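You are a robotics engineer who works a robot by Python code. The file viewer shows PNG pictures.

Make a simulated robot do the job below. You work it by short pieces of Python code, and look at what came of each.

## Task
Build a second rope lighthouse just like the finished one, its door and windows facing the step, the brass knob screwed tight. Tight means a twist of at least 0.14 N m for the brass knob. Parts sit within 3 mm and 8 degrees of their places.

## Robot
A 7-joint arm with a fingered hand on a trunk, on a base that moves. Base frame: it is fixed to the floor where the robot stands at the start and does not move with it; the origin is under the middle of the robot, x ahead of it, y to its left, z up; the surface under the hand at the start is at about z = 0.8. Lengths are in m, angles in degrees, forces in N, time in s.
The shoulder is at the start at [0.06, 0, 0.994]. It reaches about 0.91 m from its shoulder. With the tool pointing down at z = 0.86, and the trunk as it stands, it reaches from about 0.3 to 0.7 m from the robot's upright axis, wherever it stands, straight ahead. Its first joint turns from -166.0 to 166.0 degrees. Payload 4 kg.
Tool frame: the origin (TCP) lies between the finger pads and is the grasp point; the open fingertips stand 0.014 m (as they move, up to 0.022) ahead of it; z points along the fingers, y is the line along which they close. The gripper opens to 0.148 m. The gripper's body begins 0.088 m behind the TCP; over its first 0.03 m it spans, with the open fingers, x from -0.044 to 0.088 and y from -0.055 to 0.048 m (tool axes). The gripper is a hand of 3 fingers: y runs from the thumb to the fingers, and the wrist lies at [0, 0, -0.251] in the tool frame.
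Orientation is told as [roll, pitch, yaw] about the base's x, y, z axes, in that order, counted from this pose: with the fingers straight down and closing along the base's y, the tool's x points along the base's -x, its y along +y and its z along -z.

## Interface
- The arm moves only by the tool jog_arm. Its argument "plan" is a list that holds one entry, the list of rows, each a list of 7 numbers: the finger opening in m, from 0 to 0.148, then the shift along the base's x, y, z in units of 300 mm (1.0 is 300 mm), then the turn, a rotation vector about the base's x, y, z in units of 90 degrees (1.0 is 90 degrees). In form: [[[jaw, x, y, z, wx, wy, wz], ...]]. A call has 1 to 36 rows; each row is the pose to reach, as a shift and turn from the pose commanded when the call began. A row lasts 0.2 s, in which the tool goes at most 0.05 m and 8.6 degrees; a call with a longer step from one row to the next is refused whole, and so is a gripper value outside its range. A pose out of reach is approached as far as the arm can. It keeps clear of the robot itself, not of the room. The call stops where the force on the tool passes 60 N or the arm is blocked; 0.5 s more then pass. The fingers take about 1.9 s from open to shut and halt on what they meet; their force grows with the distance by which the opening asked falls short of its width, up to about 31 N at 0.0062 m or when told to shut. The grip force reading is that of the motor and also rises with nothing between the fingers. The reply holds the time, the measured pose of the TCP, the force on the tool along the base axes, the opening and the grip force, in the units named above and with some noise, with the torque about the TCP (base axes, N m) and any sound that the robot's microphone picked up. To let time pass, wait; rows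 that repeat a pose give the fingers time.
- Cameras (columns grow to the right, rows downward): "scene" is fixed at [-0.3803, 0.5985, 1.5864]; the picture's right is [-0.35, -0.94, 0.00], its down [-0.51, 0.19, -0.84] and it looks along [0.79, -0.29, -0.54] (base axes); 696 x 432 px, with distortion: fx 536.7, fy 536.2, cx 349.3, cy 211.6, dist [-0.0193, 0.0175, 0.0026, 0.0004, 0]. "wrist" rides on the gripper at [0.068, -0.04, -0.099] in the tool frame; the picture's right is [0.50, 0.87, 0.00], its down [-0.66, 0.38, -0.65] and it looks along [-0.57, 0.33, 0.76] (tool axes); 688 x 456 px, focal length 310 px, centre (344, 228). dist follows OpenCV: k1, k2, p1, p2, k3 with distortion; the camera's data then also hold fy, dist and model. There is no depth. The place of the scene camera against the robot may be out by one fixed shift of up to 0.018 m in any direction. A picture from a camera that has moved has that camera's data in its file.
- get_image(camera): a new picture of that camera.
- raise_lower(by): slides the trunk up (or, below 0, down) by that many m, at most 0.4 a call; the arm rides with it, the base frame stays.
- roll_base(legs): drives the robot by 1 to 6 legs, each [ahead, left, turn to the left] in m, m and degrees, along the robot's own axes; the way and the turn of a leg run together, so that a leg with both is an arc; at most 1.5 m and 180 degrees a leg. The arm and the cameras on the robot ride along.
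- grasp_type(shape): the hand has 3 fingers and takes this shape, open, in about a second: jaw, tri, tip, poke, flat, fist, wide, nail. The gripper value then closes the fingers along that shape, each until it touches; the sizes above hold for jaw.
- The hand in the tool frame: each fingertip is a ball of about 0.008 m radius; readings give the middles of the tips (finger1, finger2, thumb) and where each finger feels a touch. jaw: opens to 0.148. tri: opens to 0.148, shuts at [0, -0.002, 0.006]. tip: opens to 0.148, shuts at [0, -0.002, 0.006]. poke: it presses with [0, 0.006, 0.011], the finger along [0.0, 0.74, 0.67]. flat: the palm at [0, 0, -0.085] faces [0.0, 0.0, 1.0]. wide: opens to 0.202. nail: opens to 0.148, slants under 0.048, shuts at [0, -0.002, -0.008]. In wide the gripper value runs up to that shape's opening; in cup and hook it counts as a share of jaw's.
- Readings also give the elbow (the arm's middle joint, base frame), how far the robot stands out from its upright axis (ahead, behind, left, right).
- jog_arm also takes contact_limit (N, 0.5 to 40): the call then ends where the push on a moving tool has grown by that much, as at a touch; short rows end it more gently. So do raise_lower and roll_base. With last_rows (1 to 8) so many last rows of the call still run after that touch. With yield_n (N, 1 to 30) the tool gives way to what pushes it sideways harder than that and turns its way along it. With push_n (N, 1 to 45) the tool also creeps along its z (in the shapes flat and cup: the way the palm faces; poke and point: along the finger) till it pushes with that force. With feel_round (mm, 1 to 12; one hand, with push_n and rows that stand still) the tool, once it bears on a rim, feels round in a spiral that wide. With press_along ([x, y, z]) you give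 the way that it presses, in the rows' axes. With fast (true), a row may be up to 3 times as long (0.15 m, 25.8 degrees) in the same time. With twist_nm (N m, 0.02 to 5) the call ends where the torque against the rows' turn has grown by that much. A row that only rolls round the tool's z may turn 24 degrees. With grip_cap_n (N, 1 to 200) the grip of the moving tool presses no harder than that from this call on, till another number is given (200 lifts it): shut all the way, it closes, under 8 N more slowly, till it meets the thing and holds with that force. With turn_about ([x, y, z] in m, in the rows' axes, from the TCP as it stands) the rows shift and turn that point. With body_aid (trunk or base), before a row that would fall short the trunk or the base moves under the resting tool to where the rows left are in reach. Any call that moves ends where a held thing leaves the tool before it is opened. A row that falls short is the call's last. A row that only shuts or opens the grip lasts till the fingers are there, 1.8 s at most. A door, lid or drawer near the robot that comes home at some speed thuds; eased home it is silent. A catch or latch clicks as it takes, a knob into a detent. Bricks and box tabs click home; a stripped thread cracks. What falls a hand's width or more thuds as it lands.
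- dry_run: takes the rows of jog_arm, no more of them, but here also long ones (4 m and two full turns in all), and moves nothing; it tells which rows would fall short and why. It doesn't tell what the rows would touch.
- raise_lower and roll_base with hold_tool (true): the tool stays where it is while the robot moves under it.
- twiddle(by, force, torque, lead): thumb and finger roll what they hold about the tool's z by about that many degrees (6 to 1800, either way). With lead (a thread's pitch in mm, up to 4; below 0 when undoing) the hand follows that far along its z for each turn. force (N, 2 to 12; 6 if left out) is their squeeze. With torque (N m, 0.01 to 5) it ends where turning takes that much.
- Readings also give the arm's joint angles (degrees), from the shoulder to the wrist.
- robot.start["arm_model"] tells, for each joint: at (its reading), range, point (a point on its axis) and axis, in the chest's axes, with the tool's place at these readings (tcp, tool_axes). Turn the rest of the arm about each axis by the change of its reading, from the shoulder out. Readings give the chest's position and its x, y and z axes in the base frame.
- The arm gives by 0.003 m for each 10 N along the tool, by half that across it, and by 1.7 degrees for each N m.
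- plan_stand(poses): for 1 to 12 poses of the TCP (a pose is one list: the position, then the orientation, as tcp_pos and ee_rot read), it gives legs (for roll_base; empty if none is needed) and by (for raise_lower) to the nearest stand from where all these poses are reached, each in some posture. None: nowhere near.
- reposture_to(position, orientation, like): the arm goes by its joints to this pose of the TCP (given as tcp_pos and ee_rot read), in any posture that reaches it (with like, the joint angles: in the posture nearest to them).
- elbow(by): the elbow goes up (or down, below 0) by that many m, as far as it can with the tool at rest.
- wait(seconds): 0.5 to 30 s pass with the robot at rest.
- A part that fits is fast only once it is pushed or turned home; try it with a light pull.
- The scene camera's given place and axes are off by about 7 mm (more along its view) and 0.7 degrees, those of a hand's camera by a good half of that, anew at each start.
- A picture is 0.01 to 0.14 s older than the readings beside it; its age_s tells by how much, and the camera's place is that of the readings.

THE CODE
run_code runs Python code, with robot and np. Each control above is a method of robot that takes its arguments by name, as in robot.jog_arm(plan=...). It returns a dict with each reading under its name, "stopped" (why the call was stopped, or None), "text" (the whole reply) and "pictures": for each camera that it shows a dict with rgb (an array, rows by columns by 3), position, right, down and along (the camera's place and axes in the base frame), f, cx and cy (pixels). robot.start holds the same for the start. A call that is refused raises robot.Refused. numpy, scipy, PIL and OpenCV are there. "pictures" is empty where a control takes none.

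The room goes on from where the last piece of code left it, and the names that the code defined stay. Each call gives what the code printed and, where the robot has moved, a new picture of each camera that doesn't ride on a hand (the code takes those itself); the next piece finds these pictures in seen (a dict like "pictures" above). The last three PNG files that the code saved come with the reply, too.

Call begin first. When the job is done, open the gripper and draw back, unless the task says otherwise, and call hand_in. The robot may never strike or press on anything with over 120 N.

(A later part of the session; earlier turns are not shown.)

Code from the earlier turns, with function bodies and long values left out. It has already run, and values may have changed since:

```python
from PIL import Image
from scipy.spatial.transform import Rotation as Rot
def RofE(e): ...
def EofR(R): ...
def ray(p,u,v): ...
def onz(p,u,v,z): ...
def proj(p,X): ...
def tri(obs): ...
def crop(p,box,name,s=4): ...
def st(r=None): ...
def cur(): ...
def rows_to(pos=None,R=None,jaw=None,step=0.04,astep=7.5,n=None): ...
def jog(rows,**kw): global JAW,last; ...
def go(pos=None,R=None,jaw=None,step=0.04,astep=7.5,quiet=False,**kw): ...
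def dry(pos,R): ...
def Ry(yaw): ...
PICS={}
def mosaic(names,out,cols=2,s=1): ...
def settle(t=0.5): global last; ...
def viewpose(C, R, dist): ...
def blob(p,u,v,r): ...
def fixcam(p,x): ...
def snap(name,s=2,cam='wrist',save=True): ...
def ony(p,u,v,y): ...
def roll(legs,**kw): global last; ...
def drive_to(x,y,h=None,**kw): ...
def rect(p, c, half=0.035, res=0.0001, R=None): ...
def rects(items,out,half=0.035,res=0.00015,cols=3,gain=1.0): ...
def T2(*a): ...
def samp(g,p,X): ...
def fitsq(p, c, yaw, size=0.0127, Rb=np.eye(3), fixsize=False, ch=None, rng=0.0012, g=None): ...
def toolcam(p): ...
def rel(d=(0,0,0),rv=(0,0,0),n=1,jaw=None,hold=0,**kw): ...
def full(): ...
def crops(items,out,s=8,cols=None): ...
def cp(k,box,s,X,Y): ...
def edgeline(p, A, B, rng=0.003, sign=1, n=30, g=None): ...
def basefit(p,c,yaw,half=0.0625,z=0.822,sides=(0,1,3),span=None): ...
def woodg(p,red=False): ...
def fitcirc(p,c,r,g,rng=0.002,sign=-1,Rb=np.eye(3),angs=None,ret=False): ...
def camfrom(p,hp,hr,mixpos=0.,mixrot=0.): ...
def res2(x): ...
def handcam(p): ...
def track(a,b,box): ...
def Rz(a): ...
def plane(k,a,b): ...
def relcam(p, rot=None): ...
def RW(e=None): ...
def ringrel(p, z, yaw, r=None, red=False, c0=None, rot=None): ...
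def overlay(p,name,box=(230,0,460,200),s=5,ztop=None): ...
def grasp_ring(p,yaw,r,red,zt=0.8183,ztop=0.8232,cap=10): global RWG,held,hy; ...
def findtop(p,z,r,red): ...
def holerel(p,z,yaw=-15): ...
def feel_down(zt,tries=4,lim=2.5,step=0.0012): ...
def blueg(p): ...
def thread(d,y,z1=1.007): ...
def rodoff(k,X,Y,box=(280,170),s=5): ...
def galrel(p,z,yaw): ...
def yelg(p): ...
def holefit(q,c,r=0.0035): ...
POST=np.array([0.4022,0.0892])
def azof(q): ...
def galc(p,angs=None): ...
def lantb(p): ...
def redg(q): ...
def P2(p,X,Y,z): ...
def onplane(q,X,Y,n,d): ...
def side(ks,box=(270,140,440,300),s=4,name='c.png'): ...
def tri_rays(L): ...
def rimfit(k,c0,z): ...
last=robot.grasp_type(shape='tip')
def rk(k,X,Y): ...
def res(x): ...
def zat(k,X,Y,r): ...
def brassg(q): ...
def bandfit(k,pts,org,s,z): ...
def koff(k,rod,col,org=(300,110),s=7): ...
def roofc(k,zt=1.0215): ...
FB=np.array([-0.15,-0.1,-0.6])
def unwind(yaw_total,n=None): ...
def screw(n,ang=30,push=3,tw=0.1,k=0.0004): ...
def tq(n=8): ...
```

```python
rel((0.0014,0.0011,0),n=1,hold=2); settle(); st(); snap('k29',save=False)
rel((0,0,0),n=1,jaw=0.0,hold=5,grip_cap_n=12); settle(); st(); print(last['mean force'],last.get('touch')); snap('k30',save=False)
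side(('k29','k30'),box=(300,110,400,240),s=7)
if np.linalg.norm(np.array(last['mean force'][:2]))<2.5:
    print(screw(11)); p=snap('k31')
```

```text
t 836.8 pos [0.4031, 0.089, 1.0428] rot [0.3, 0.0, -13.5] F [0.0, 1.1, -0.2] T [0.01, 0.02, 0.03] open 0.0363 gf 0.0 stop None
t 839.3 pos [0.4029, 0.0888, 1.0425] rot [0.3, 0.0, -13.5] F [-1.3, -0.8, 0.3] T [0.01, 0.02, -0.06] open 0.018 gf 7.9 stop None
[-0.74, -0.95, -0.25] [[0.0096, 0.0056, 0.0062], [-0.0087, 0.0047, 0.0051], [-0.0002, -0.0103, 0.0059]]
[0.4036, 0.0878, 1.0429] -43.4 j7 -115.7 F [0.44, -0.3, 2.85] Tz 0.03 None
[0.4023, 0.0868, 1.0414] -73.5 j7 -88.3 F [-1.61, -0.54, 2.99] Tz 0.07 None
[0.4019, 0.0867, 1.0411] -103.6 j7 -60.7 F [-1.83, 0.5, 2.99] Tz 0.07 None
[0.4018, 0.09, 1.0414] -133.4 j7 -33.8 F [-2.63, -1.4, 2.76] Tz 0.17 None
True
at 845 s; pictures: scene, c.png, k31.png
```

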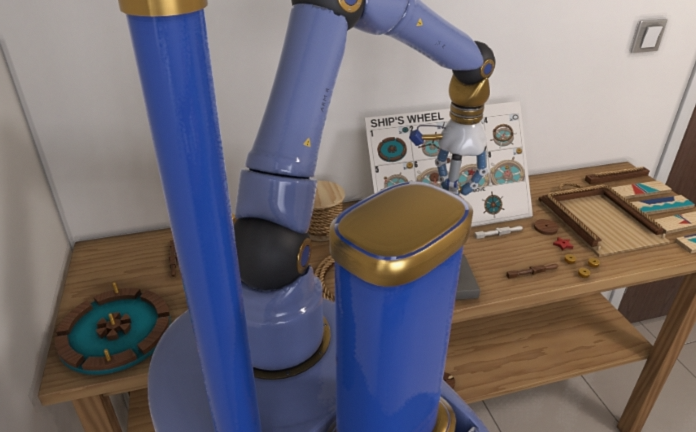

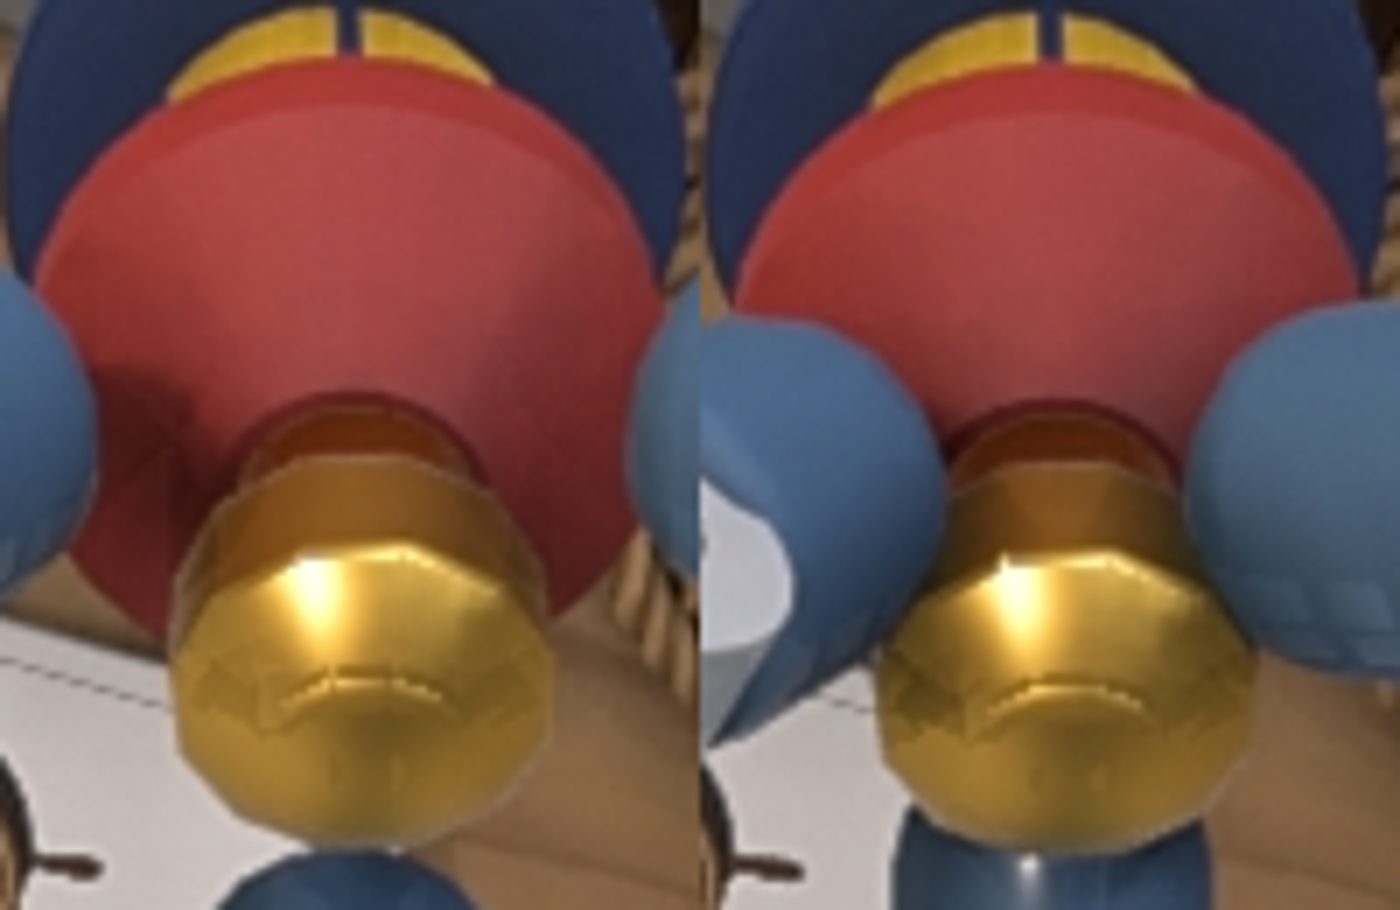

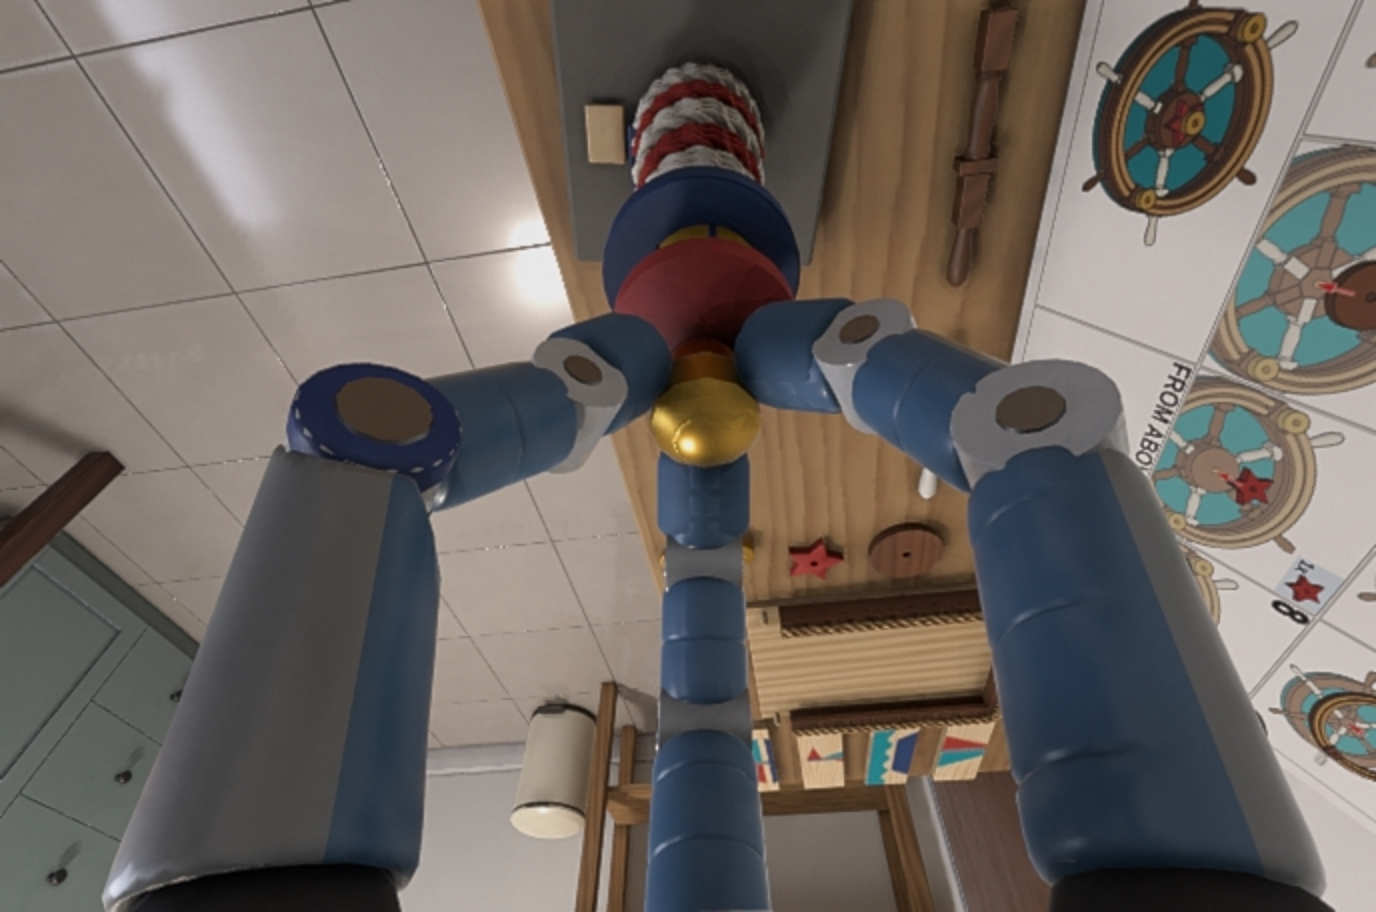

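```python
rel((-0.0008,-0.0004,0),n=1,hold=2); tq(8)
def stripe(k,z=0.9795):
    pp=PICS[k]; q=relcam(pp); T=np.array(pp['state']['tcp_pos']); az=azof(q)
    c,r,e=fitcirc(q,np.array([*POST,0.9765])-T,0.0163,yelg(q),rng=0.003,angs=np.r_[np.arange(az+180-42,az+180+43,3)])
    g=galc(pp,angs=np.r_[np.arange(95,135,3),np.arange(-135,-95,3)])[0]
    out=[]
    for cc in (c,g):
        a=np.arange(az+180-40,az+180+40.1,0.5); P=np.c_[cc[0]+0.0163*np.cos(np.radians(a)),cc[1]+0.0163*np.sin(np.radians(a)),np.full(len(a),z-T[2])]
        v=samp(yelg(q),q,P); w=np.clip(np.median(v)-v-0.4*(np.median(v)-v.min()),0,None); i=np.argmax(w); m=abs(a-a[i])<8
        out.append(round(float((a*w)[m].sum()/w[m].sum()%60),1))
    return out
for k in ('r17','k10','k15','k16','k17','k18','k19','k20','k21','k23','k24','k25','k27','k28','k29','k31'): 
    try: print(k,PICS[k]['state']['ee_rot'][2],stripe(k))
    except Exception as e: print(k,e)
p=snap('k32',save=False); crop(p,(270,0,440,240),'c.png',5)
```

```text
T mean [ 0.015 -0.005  0.169] sd [0.016 0.021 0.032] F [-1.1, 1.0, 2.93] gf 11.7 yaw -133.4
r17 -18.1 [15.5, 19.4]
k10 -22.1 [15.2, 18.8]
k15 -22.2 [15.4, 14.5]
k16 -112.2 [17.4, 19.9]
k17 47.6 [17.0, 17.9]
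k18 -22.2 [15.5, 19.6]
k19 98.0 [14.9, 16.1]
k20 -22.1 [15.6, 35.4]
k21 -22.1 [15.7, 58.9]
k23 38.2 [17.1, 17.8]
k24 -28.4 [15.2, 59.7]
k25 -13.5 [16.0, 23.8]
k27 16.4 [13.8, 39.6]
k28 -13.5 [13.5, 45.6]
k29 -13.5 [13.4, 22.2]
k31 -133.4 [10.7, 20.6]
at 850 s; pictures: scene, c.png
```

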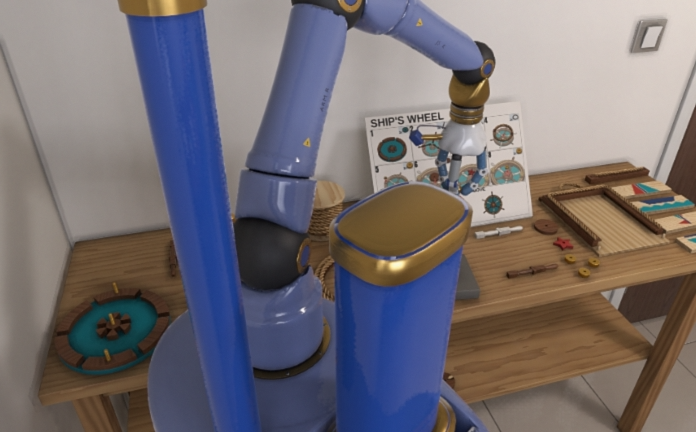

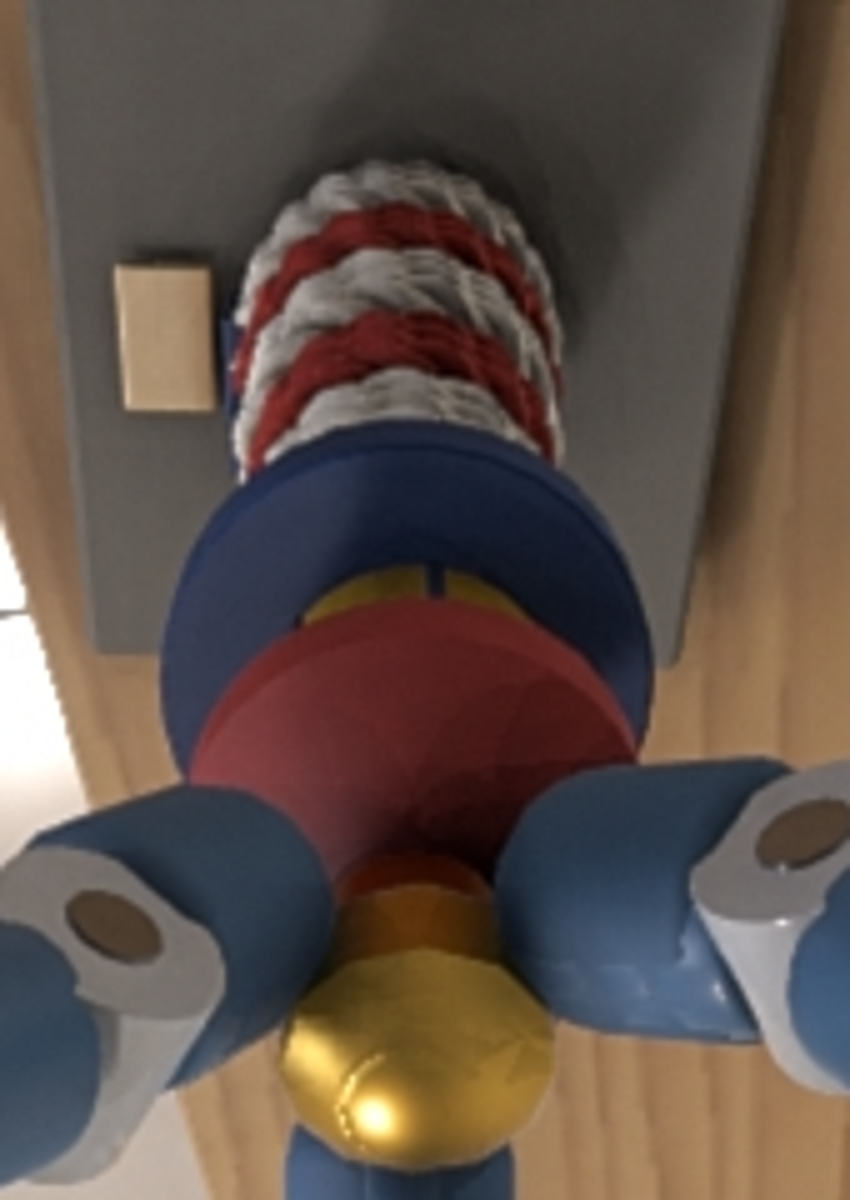

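```python
rel((-0.0003,0.0003,0),rv=(0,0,-7),n=3,hold=2,push_n=3,twist_nm=0.08); st(); tq(12)
p=snap('k33',save=False); print(stripe('k32'),stripe('k33')); side(('k32','k33'),box=(290,20,420,240),s=5)
```

```text
t 851.8 pos [0.4013, 0.0884, 1.043] rot [-0.3, 0.1, -140.1] F [-0.6, 0.3, 1.9] T [-0.02, 0.01, 0.19] open 0.018 gf 12.6 stop None
T mean [ 0.009 -0.007  0.181] sd [0.02  0.022 0.017] F [-0.54, 0.98, 2.49] gf 12.2 yaw -140.1
[10.2, 1.6] [9.9, 11.0]
at 858 s; pictures: scene, c.png
```

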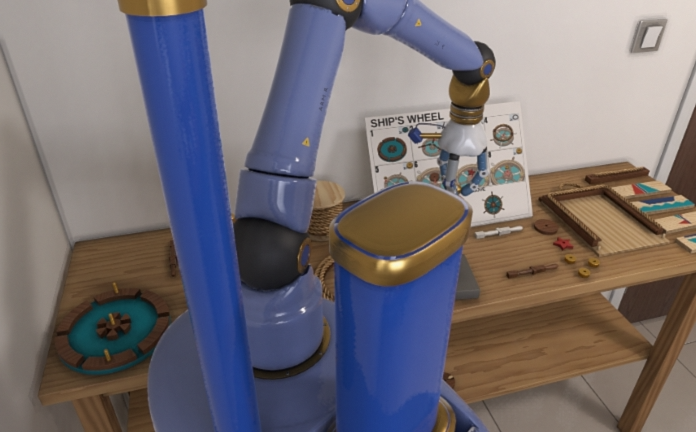

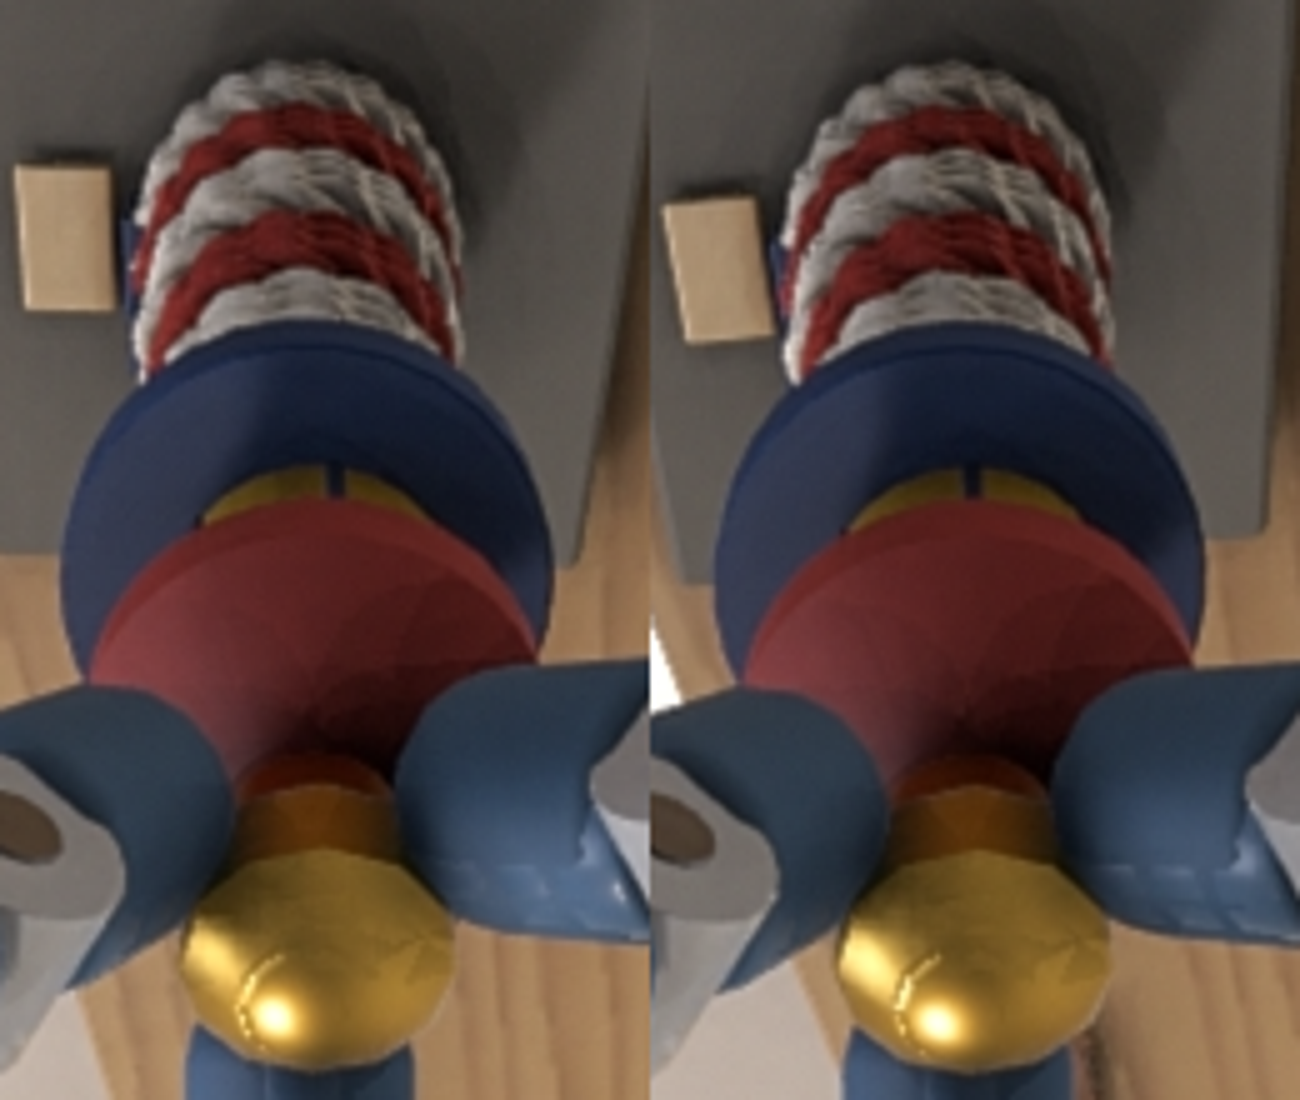

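```python
rel((0,0,0),n=1,jaw=0.05,hold=1); st(); tq(6)
go((*POST,1.085),Ry(-140),step=0.015)
ks=[]
for y in (-135,-75,-15):
    a=np.radians(y+210); go((POST[0]+0.035*np.cos(a),POST[1]+0.035*np.sin(a),1.085),Ry(y)); settle(); k='L%d'%(-y); snap(k,save=False); ks.append(k); print(k,stripe(k))
side(ks,box=(290,70,410,290),s=4)
```

```text
t 859.5 pos [0.402, 0.0885, 1.0406] rot [-0.3, 0.0, -140.3] F [-0.9, 0.3, -0.2] T [0.04, 0.02, -0.01] open 0.0491 gf 0.0 stop None
T mean [ 0.007 -0.008  0.005] sd [0.019 0.027 0.013] F [0.48, -0.07, 0.19] gf 0.0 yaw -140.3
t 863.6 pos [0.4016, 0.0872, 1.0855] rot [0.3, -0.1, -140.3] F [-0.5, 0.8, 0.8] T [0.02, 0.0, 0.02] open 0.0491 gf 0.1 stop None
t 864.2 pos [0.411, 0.1235, 1.0838] rot [0.3, -0.2, -135.1] F [0.2, -0.6, 0.0] T [0.01, -0.01, 0.0] open 0.0491 gf 0.0 stop None
L135 [11.3, 5.0]
t 866.9 pos [0.3762, 0.1133, 1.0855] rot [-0.2, 0.0, -74.5] F [-0.3, 0.7, 0.0] T [0.03, 0.03, 0.02] open 0.0491 gf 0.1 stop None
L75 [8.8, 35.7]
t 869.3 pos [0.3692, 0.0794, 1.0858] rot [0.1, 0.2, -14.8] F [-0.4, 0.9, -0.1] T [0.02, 0.01, -0.01] open 0.0491 gf 0.1 stop None
L15 [9.5, 28.8]
at 870 s; pictures: scene, c.png
```

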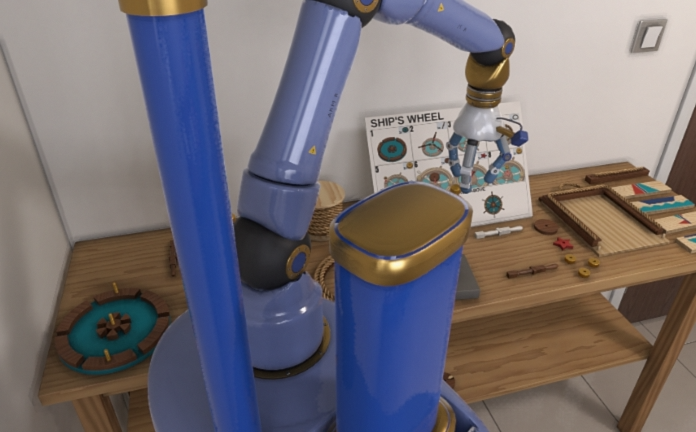

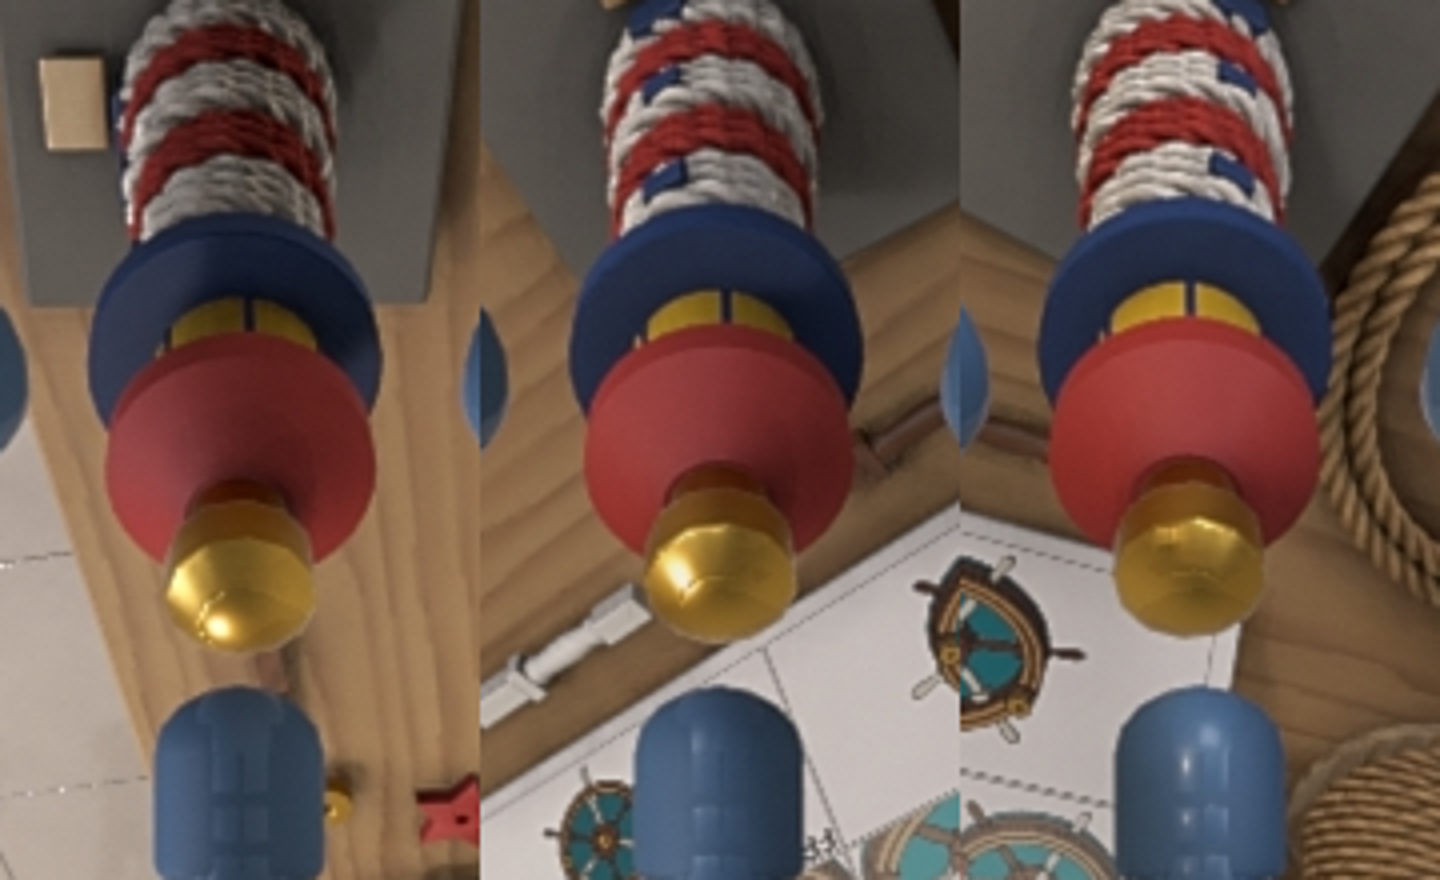

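```python
def viewpose(c,azc,dist,z,tilt):
    R=Ry(azc-210); a=np.radians(azc); e=np.array([np.cos(a),np.sin(a),0])
    ax=np.cross([0,0,-1.0],-e); Rt=Rot.from_rotvec(ax*np.radians(tilt)).as_matrix()@R
    return np.array([c[0],c[1],z])+e*dist,Rt
P,R=viewpose(POST,165,0.15,1.02,35); print(P,EofR(R))
go((0.30,0.115,1.10),Ry(-45),jaw=0.11,step=0.03)
r=dry(P,R)
```

```text
[0.25731113 0.12802286 1.02      ] [ 19.29534274 -29.78400984 -50.17673778]
t 871.2 pos [0.2983, 0.1153, 1.0992] rot [-0.1, -0.2, -45.4] F [-1.2, -0.3, 0.4] T [-0.01, 0.0, -0.03] open 0.1095 gf 0.2 stop None
every row is in reach
fingertips at the last pose, as now bent (base frame): [[0.25, 0.186, 0.998], [0.311, 0.114, 1.051], [0.223, 0.081, 0.998]]
at 871 s; pictures: scene
```

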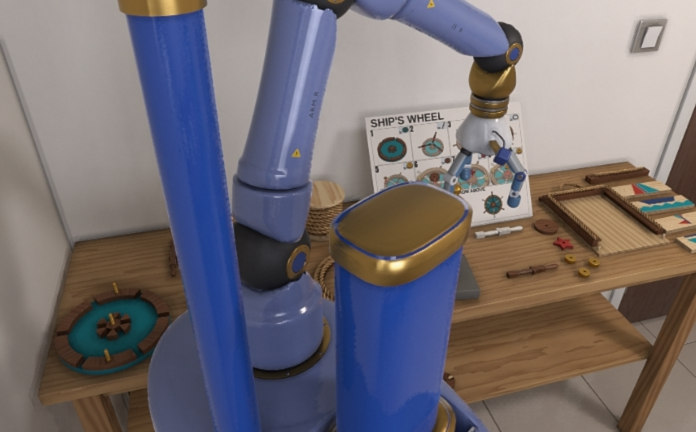

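```python
go(P+[0,0,0.06],R,step=0.02,astep=5); go(P,R,step=0.015); settle(); st(); print(last['joint angles'],last['elbow'])
p=snap('F0'); crop(p,(270,0,430,290),'c.png',5)
```

```text
t 873.4 pos [0.2582, 0.1297, 1.0802] rot [19.2, -29.5, -49.7] F [0.3, -0.7, 0.7] T [0.0, 0.05, 0.03] open 0.1097 gf 0.0 stop None
t 875.1 pos [0.2583, 0.1244, 1.0201] rot [19.0, -29.1, -50.1] F [-0.2, 0.2, 0.0] T [0.0, -0.01, -0.02] open 0.1097 gf 0.0 stop None
t 875.6 pos [0.2583, 0.1245, 1.0203] rot [19.0, -29.1, -50.1] F [-0.1, -0.2, 0.2] T [-0.04, 0.01, -0.04] open 0.1097 gf 0.1 stop None
[162.5, 19.3, 39.0, 127.2, 35.6, 40.4, -173.2] [0.1129, 0.3933, 1.458]
at 876 s; pictures: scene, F0.png, c.png
```

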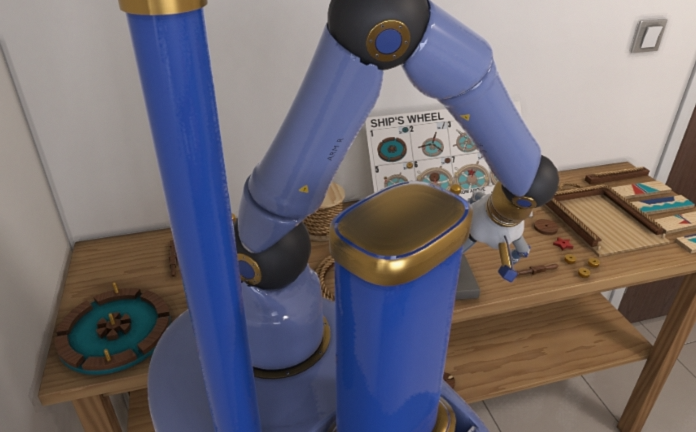

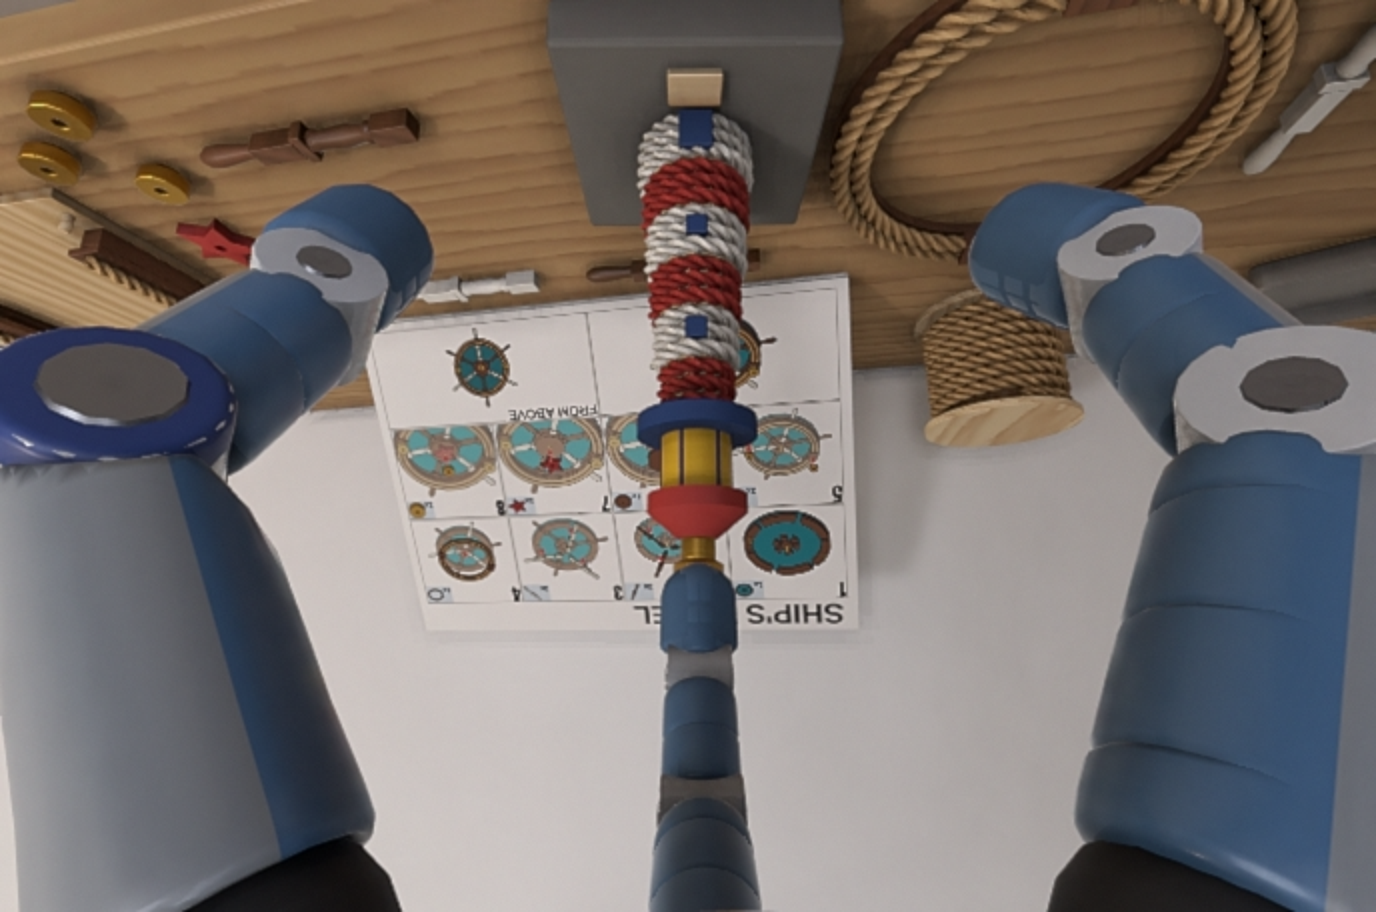

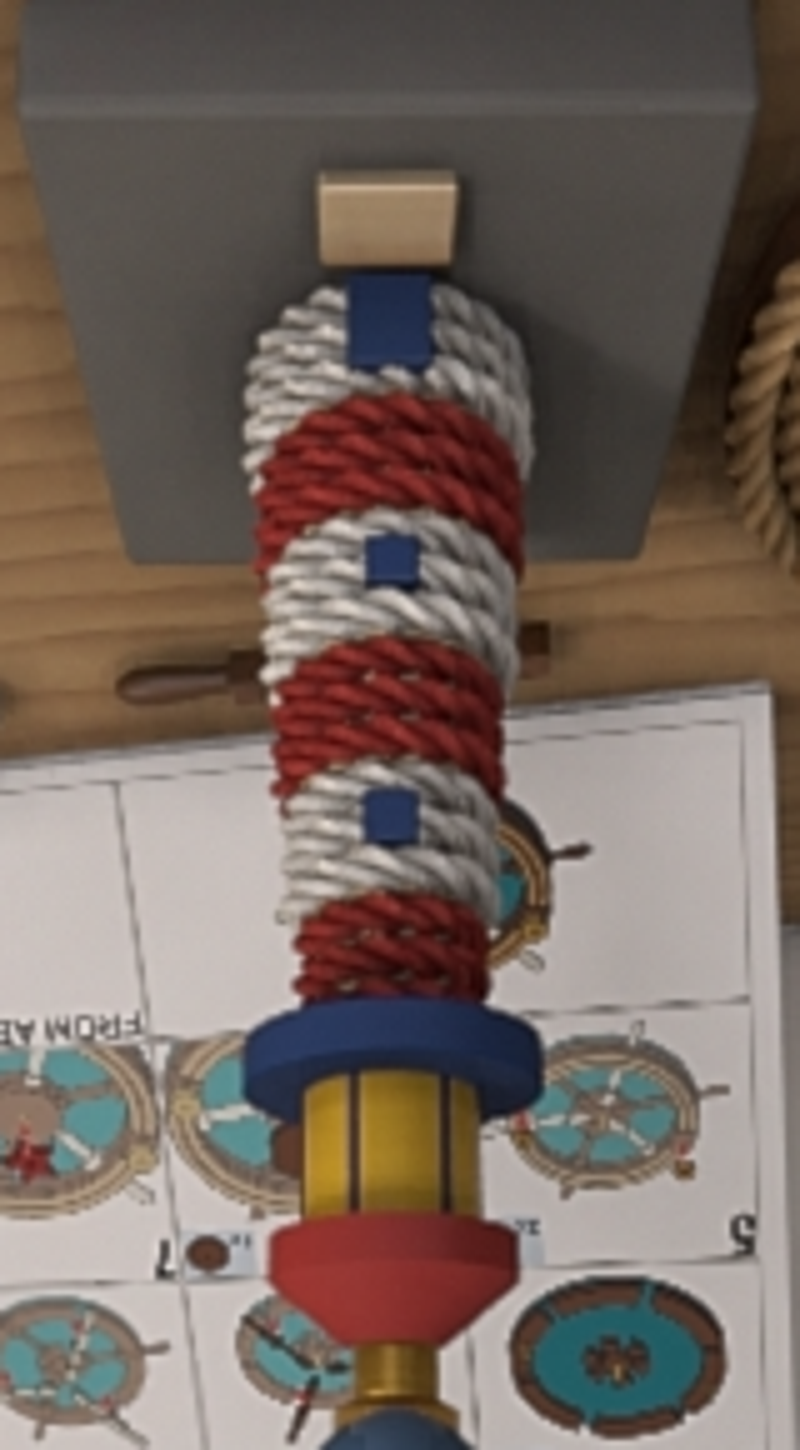

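```python
M=np.array([0.447,0.527,0.99]); found=[]
for k,pp in PICS.items():
    if 'state' not in pp or pp['rgb'].shape[1]!=688: continue
    d=M-pp['position']
    if d@pp['along']<0.05 or np.linalg.norm(d)>0.4: continue
    u,v=proj(pp,M[None])[0]
    if 25<u<663 and 25<v<431:
        px=pp['rgb'][int(v)-2:int(v)+3,int(u)-2:int(u)+3].reshape(-1,3).mean(0)
        if px[0]>1.8*px[2]: found.append((k,u,v)); print(k,round(u),round(v),round(np.linalg.norm(d),3),round(np.degrees(np.arctan2(-d[1],-d[0])),1),round(np.degrees(np.arcsin(-d[2]/np.linalg.norm(d)))))
ims=[np.array(Image.fromarray(PICS[k]['rgb']).crop((int(u)-45,int(v)-60,int(u)+45,int(v)+60)).resize((360,480),Image.BICUBIC)) for k,u,v in found[:8]]
while len(ims)%4: ims.append(np.zeros_like(ims[0]))
Image.fromarray(np.vstack([np.hstack(ims[i:i+4]) for i in range(0,len(ims),4)])).save('c.png')
```

```text
f0 168 229 0.357 -130.6 41
f2 408 290 0.392 -165.2 37
m1 431 365 0.298 -91.9 25
at 876 s; pictures: c.png
```

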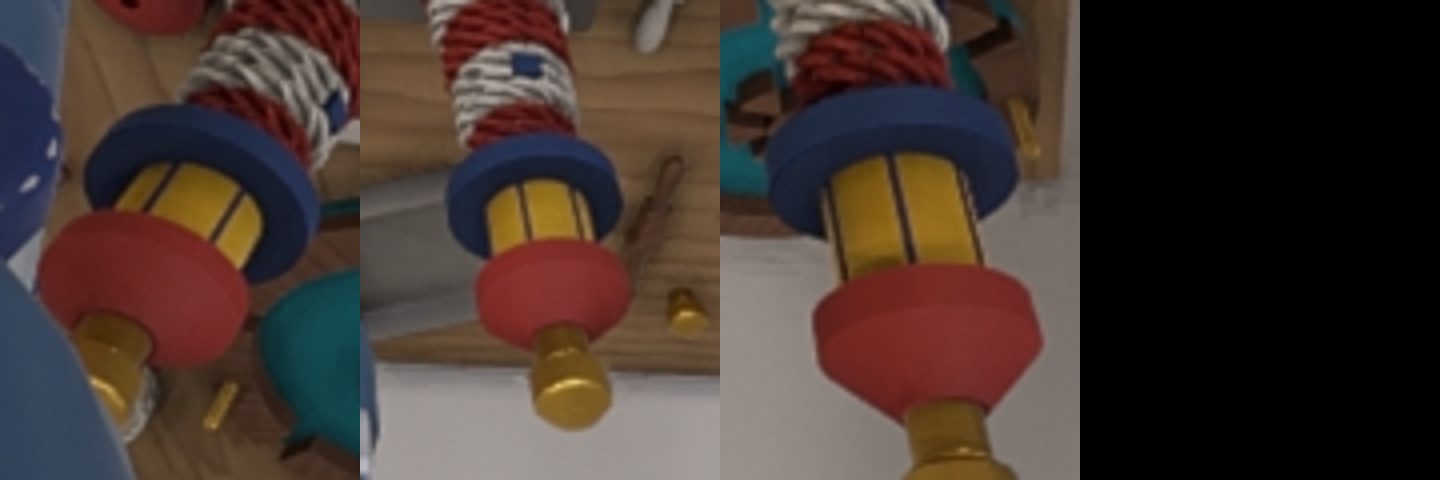

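```python
go(P+[0,0,0.08],R,step=0.02)
go((0.31,0.115,1.11),Ry(-50),step=0.02,astep=5); print(last['joint angles'])
go((*POST,1.10),Ry(-65),jaw=0.04,step=0.02); print(last['joint angles'])
unwind(-180); settle(); st(); print(last['joint angles'],last['elbow'])
go((0.4027,0.0885,1.07),Ry(115),step=0.01); go((0.4027,0.0885,1.0425),Ry(115),step=0.004,contact_limit=3); settle(); st()
snap('k34',save=False); side(('k29','k34'),box=(300,110,400,240),s=7)
```

```text
t 876.7 pos [0.2555, 0.1299, 1.1005] rot [19.2, -30.3, -50.0] F [-0.6, 0.3, -0.3] T [0.02, 0.04, -0.05] open 0.1097 gf 0.1 stop None
t 878.8 pos [0.3105, 0.1151, 1.1101] rot [0.1, 0.0, -50.3] F [-0.3, 0.4, -0.1] T [-0.01, -0.01, 0.02] open 0.1097 gf 0.0 stop None
[123.1, 11.7, 27.3, 106.0, -5.8, 63.6, -108.3]
t 880.2 pos [0.4024, 0.0896, 1.0986] rot [0.2, -0.2, -65.0] F [0.0, 0.2, -0.6] T [0.01, -0.03, -0.01] open 0.0483 gf 0.0 stop None
[109.0, 21.9, 26.0, 94.3, -10.2, 65.9, -80.4]
t 884.7 pos [0.4022, 0.0892, 1.0987] rot [-0.1, -0.3, 115.2] F [-0.1, 0.6, -0.2] T [0.01, -0.01, -0.01] open 0.0401 gf 0.1 stop None
[85.9, 20.6, -3.9, 93.8, 1.6, 66.0, 89.9] [0.2716, 0.3676, 1.449]
t 885.7 pos [0.4031, 0.0886, 1.0708] rot [0.2, 0.0, 115.1] F [-0.2, -0.5, 0.0] T [-0.03, -0.03, -0.02] open 0.0401 gf 0.2 stop None
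t 887.7 pos [0.4025, 0.0887, 1.0426] rot [0.0, 0.2, 115.1] F [-0.9, 0.0, -0.3] T [0.04, -0.03, 0.03] open 0.0401 gf 0.1 stop None
t 888.2 pos [0.4025, 0.0887, 1.0426] rot [0.0, 0.2, 115.1] F [0.5, -0.3, 0.2] T [0.01, 0.01, 0.03] open 0.0401 gf 0.1 stop None
at 888 s; pictures: scene, c.png
```

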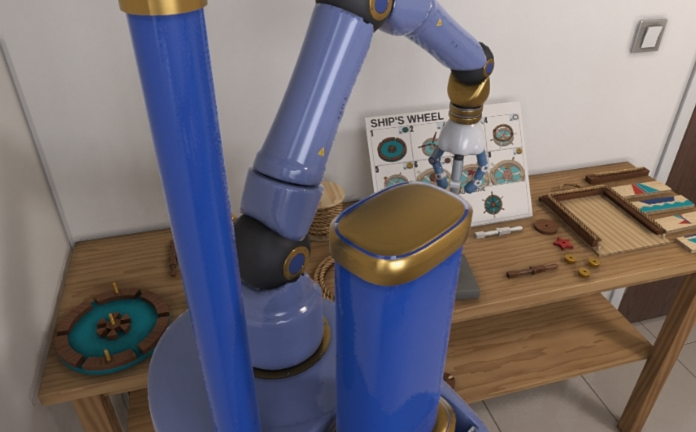

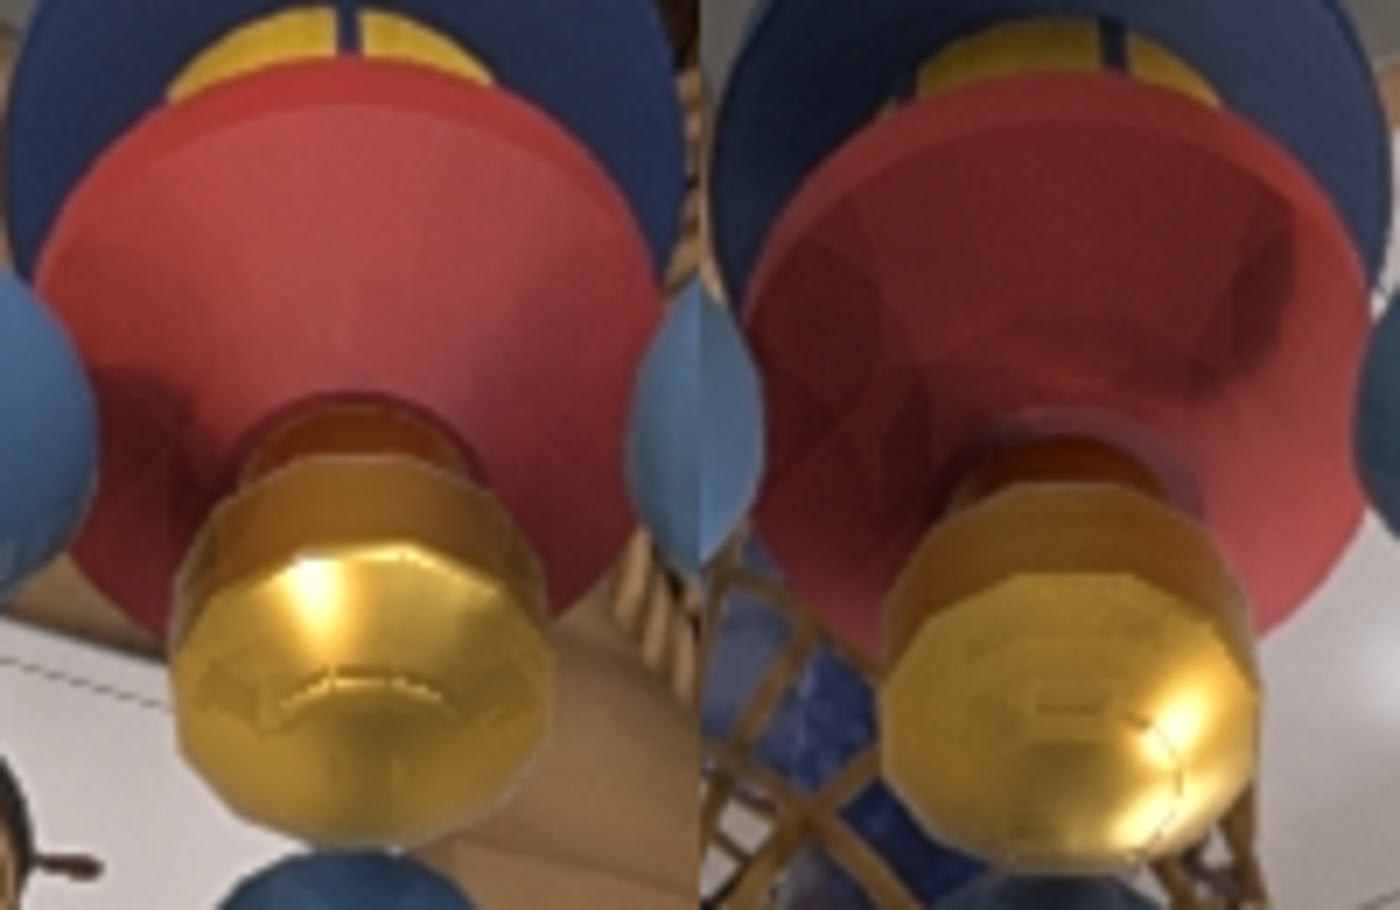

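```python
rel((-0.0012,0.0003,0),n=1,hold=2); settle(); snap('k35',save=False)
rel((0,0,0),n=1,jaw=0.0,hold=5,grip_cap_n=16); settle(); st(); print(last['mean force'],last.get('touch')); snap('k36',save=False)
FB=np.array([0.1,-0.05,0.0])
def step_turn(a,push=2,k=0.0004,**kw):
    F=np.array(last['mean force'])-FB if 'mean force' in last else np.zeros(3); d=np.clip(k*F[:2],-0.0008,0.0008)
    rel((d[0],d[1],0),rv=(0,0,a),n=max(2,int(np.ceil(abs(a)/7.5))),hold=2,push_n=push,**kw)
    print(last['tcp_pos'],last['ee_rot'][2],'j7',last['joint angles'][6],'F',last.get('mean force'),'Tz',last['wrist_torque'][2],'gf',last['grasp_force'],last['stopped'])
for a in (10,10,10,15,15,30):
    step_turn(a,twist_nm=0.25)
    if last['stopped'] or abs(last['wrist_torque'][2])>0.3: break
snap('k37',save=False); print(stripe('k36'),stripe('k37')); side(('k36','k37'),box=(300,110,400,240),s=7)
```

```text
t 892.9 pos [0.4027, 0.0888, 1.0426] rot [-0.1, 0.2, 115.1] F [1.0, 1.5, 0.1] T [-0.02, -0.05, 0.02] open 0.0178 gf 15.9 stop None
[2.04, 1.59, 0.11] [[0.0106, 0.0052, 0.0048], [-0.0095, 0.005, 0.0051], [0.0005, -0.0101, 0.0062]]
[0.4016, 0.0886, 1.0408] 124.6 j7 80.2 F [-0.27, -1.28, 0.99] Tz -0.07 gf 15.1 None
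[0.4015, 0.0889, 1.0408] 134.6 j7 70.7 F [-0.07, -0.16, 2.44] Tz -0.09 gf 16.6 None
[0.4014, 0.0889, 1.0408] 144.7 j7 61.4 F [-0.36, 0.39, 1.99] Tz -0.08 gf 16.2 None
[0.4011, 0.0889, 1.0406] 159.9 j7 46.9 F [-0.54, -0.27, 2.2] Tz -0.1 gf 16.1 None
[0.4017, 0.0891, 1.0399] 174.7 j7 33.1 F [-0.57, -0.03, 1.62] Tz -0.05 gf 16.0 None
[0.4016, 0.0887, 1.0402] -155.4 j7 5.4 F [0.4, -0.05, 1.84] Tz -0.04 gf 15.6 None
[8.4, 9.2] [21.7, 3.2]
at 900 s; pictures: scene, c.png
```

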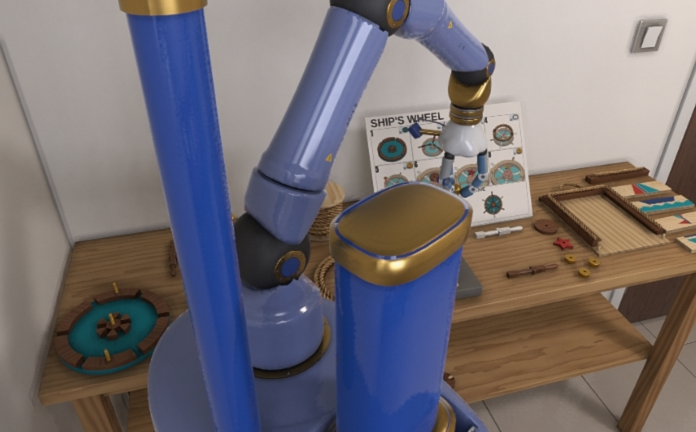

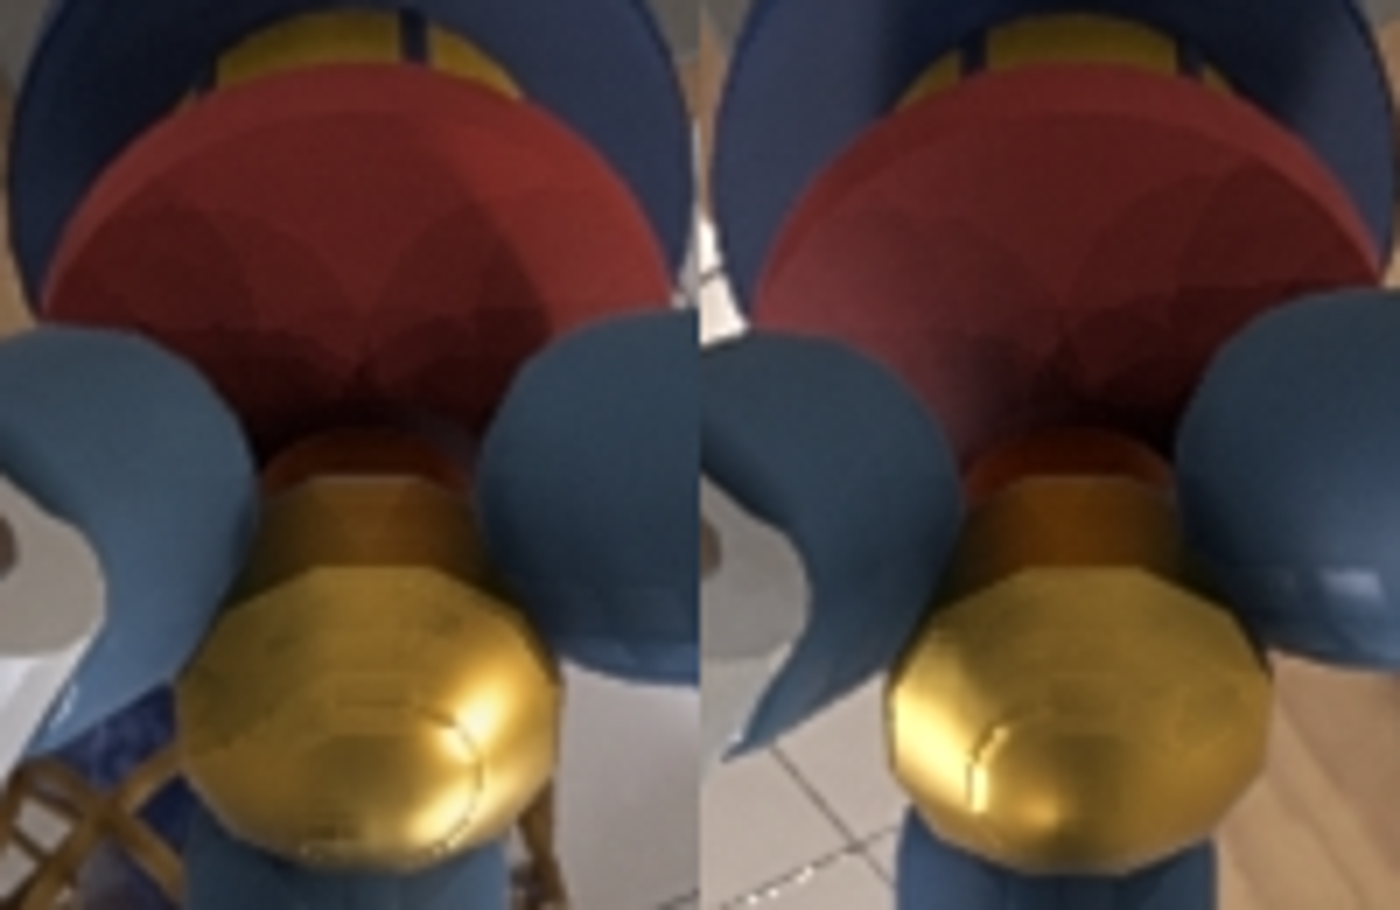

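```python
for a in (-20,-20,-15,-15,-10,-10):
    step_turn(a,push=3,twist_nm=0.12); snap('tt',save=False); print('   stripe',stripe('tt')[0])
    if last['stopped'] or abs(last['wrist_torque'][2])>0.2: break
tq(8); p=snap('k38'); side(('k36','k38'),box=(300,110,400,240),s=7)
```

```text
[0.4016, 0.0891, 1.0399] -174.9 j7 22.9 F [-1.1, 0.48, 3.13] Tz 0.06 gf 15.9 None
   stripe 21.3
[0.4018, 0.0895, 1.0399] 165.1 j7 40.9 F [1.18, 0.12, 2.52] Tz 0.07 gf 15.8 None
   stripe 17.2
[0.4019, 0.0895, 1.0397] 149.8 j7 54.9 F [0.66, -0.07, 3.33] Tz 0.1 gf 16.1 None
   stripe 13.3
[0.4018, 0.0895, 1.0398] 135.0 j7 68.3 F [0.67, 0.11, 2.81] Tz 0.05 gf 16.2 None
   stripe 10.2
[0.4007, 0.0894, 1.0401] 125.0 j7 77.4 F [-0.31, 0.42, 3.41] Tz 0.11 gf 16.0 None
   stripe 7.7
[0.4009, 0.0892, 1.0401] 115.0 j7 86.7 F [0.09, -0.3, 3.43] Tz 0.13 gf 15.8 None
   stripe 5.4
T mean [0.008 0.005 0.105] sd [0.015 0.016 0.025] F [-0.11, -0.32, 3.22] gf 16.2 yaw 114.9
at 912 s; pictures: scene, k38.png, c.png
```

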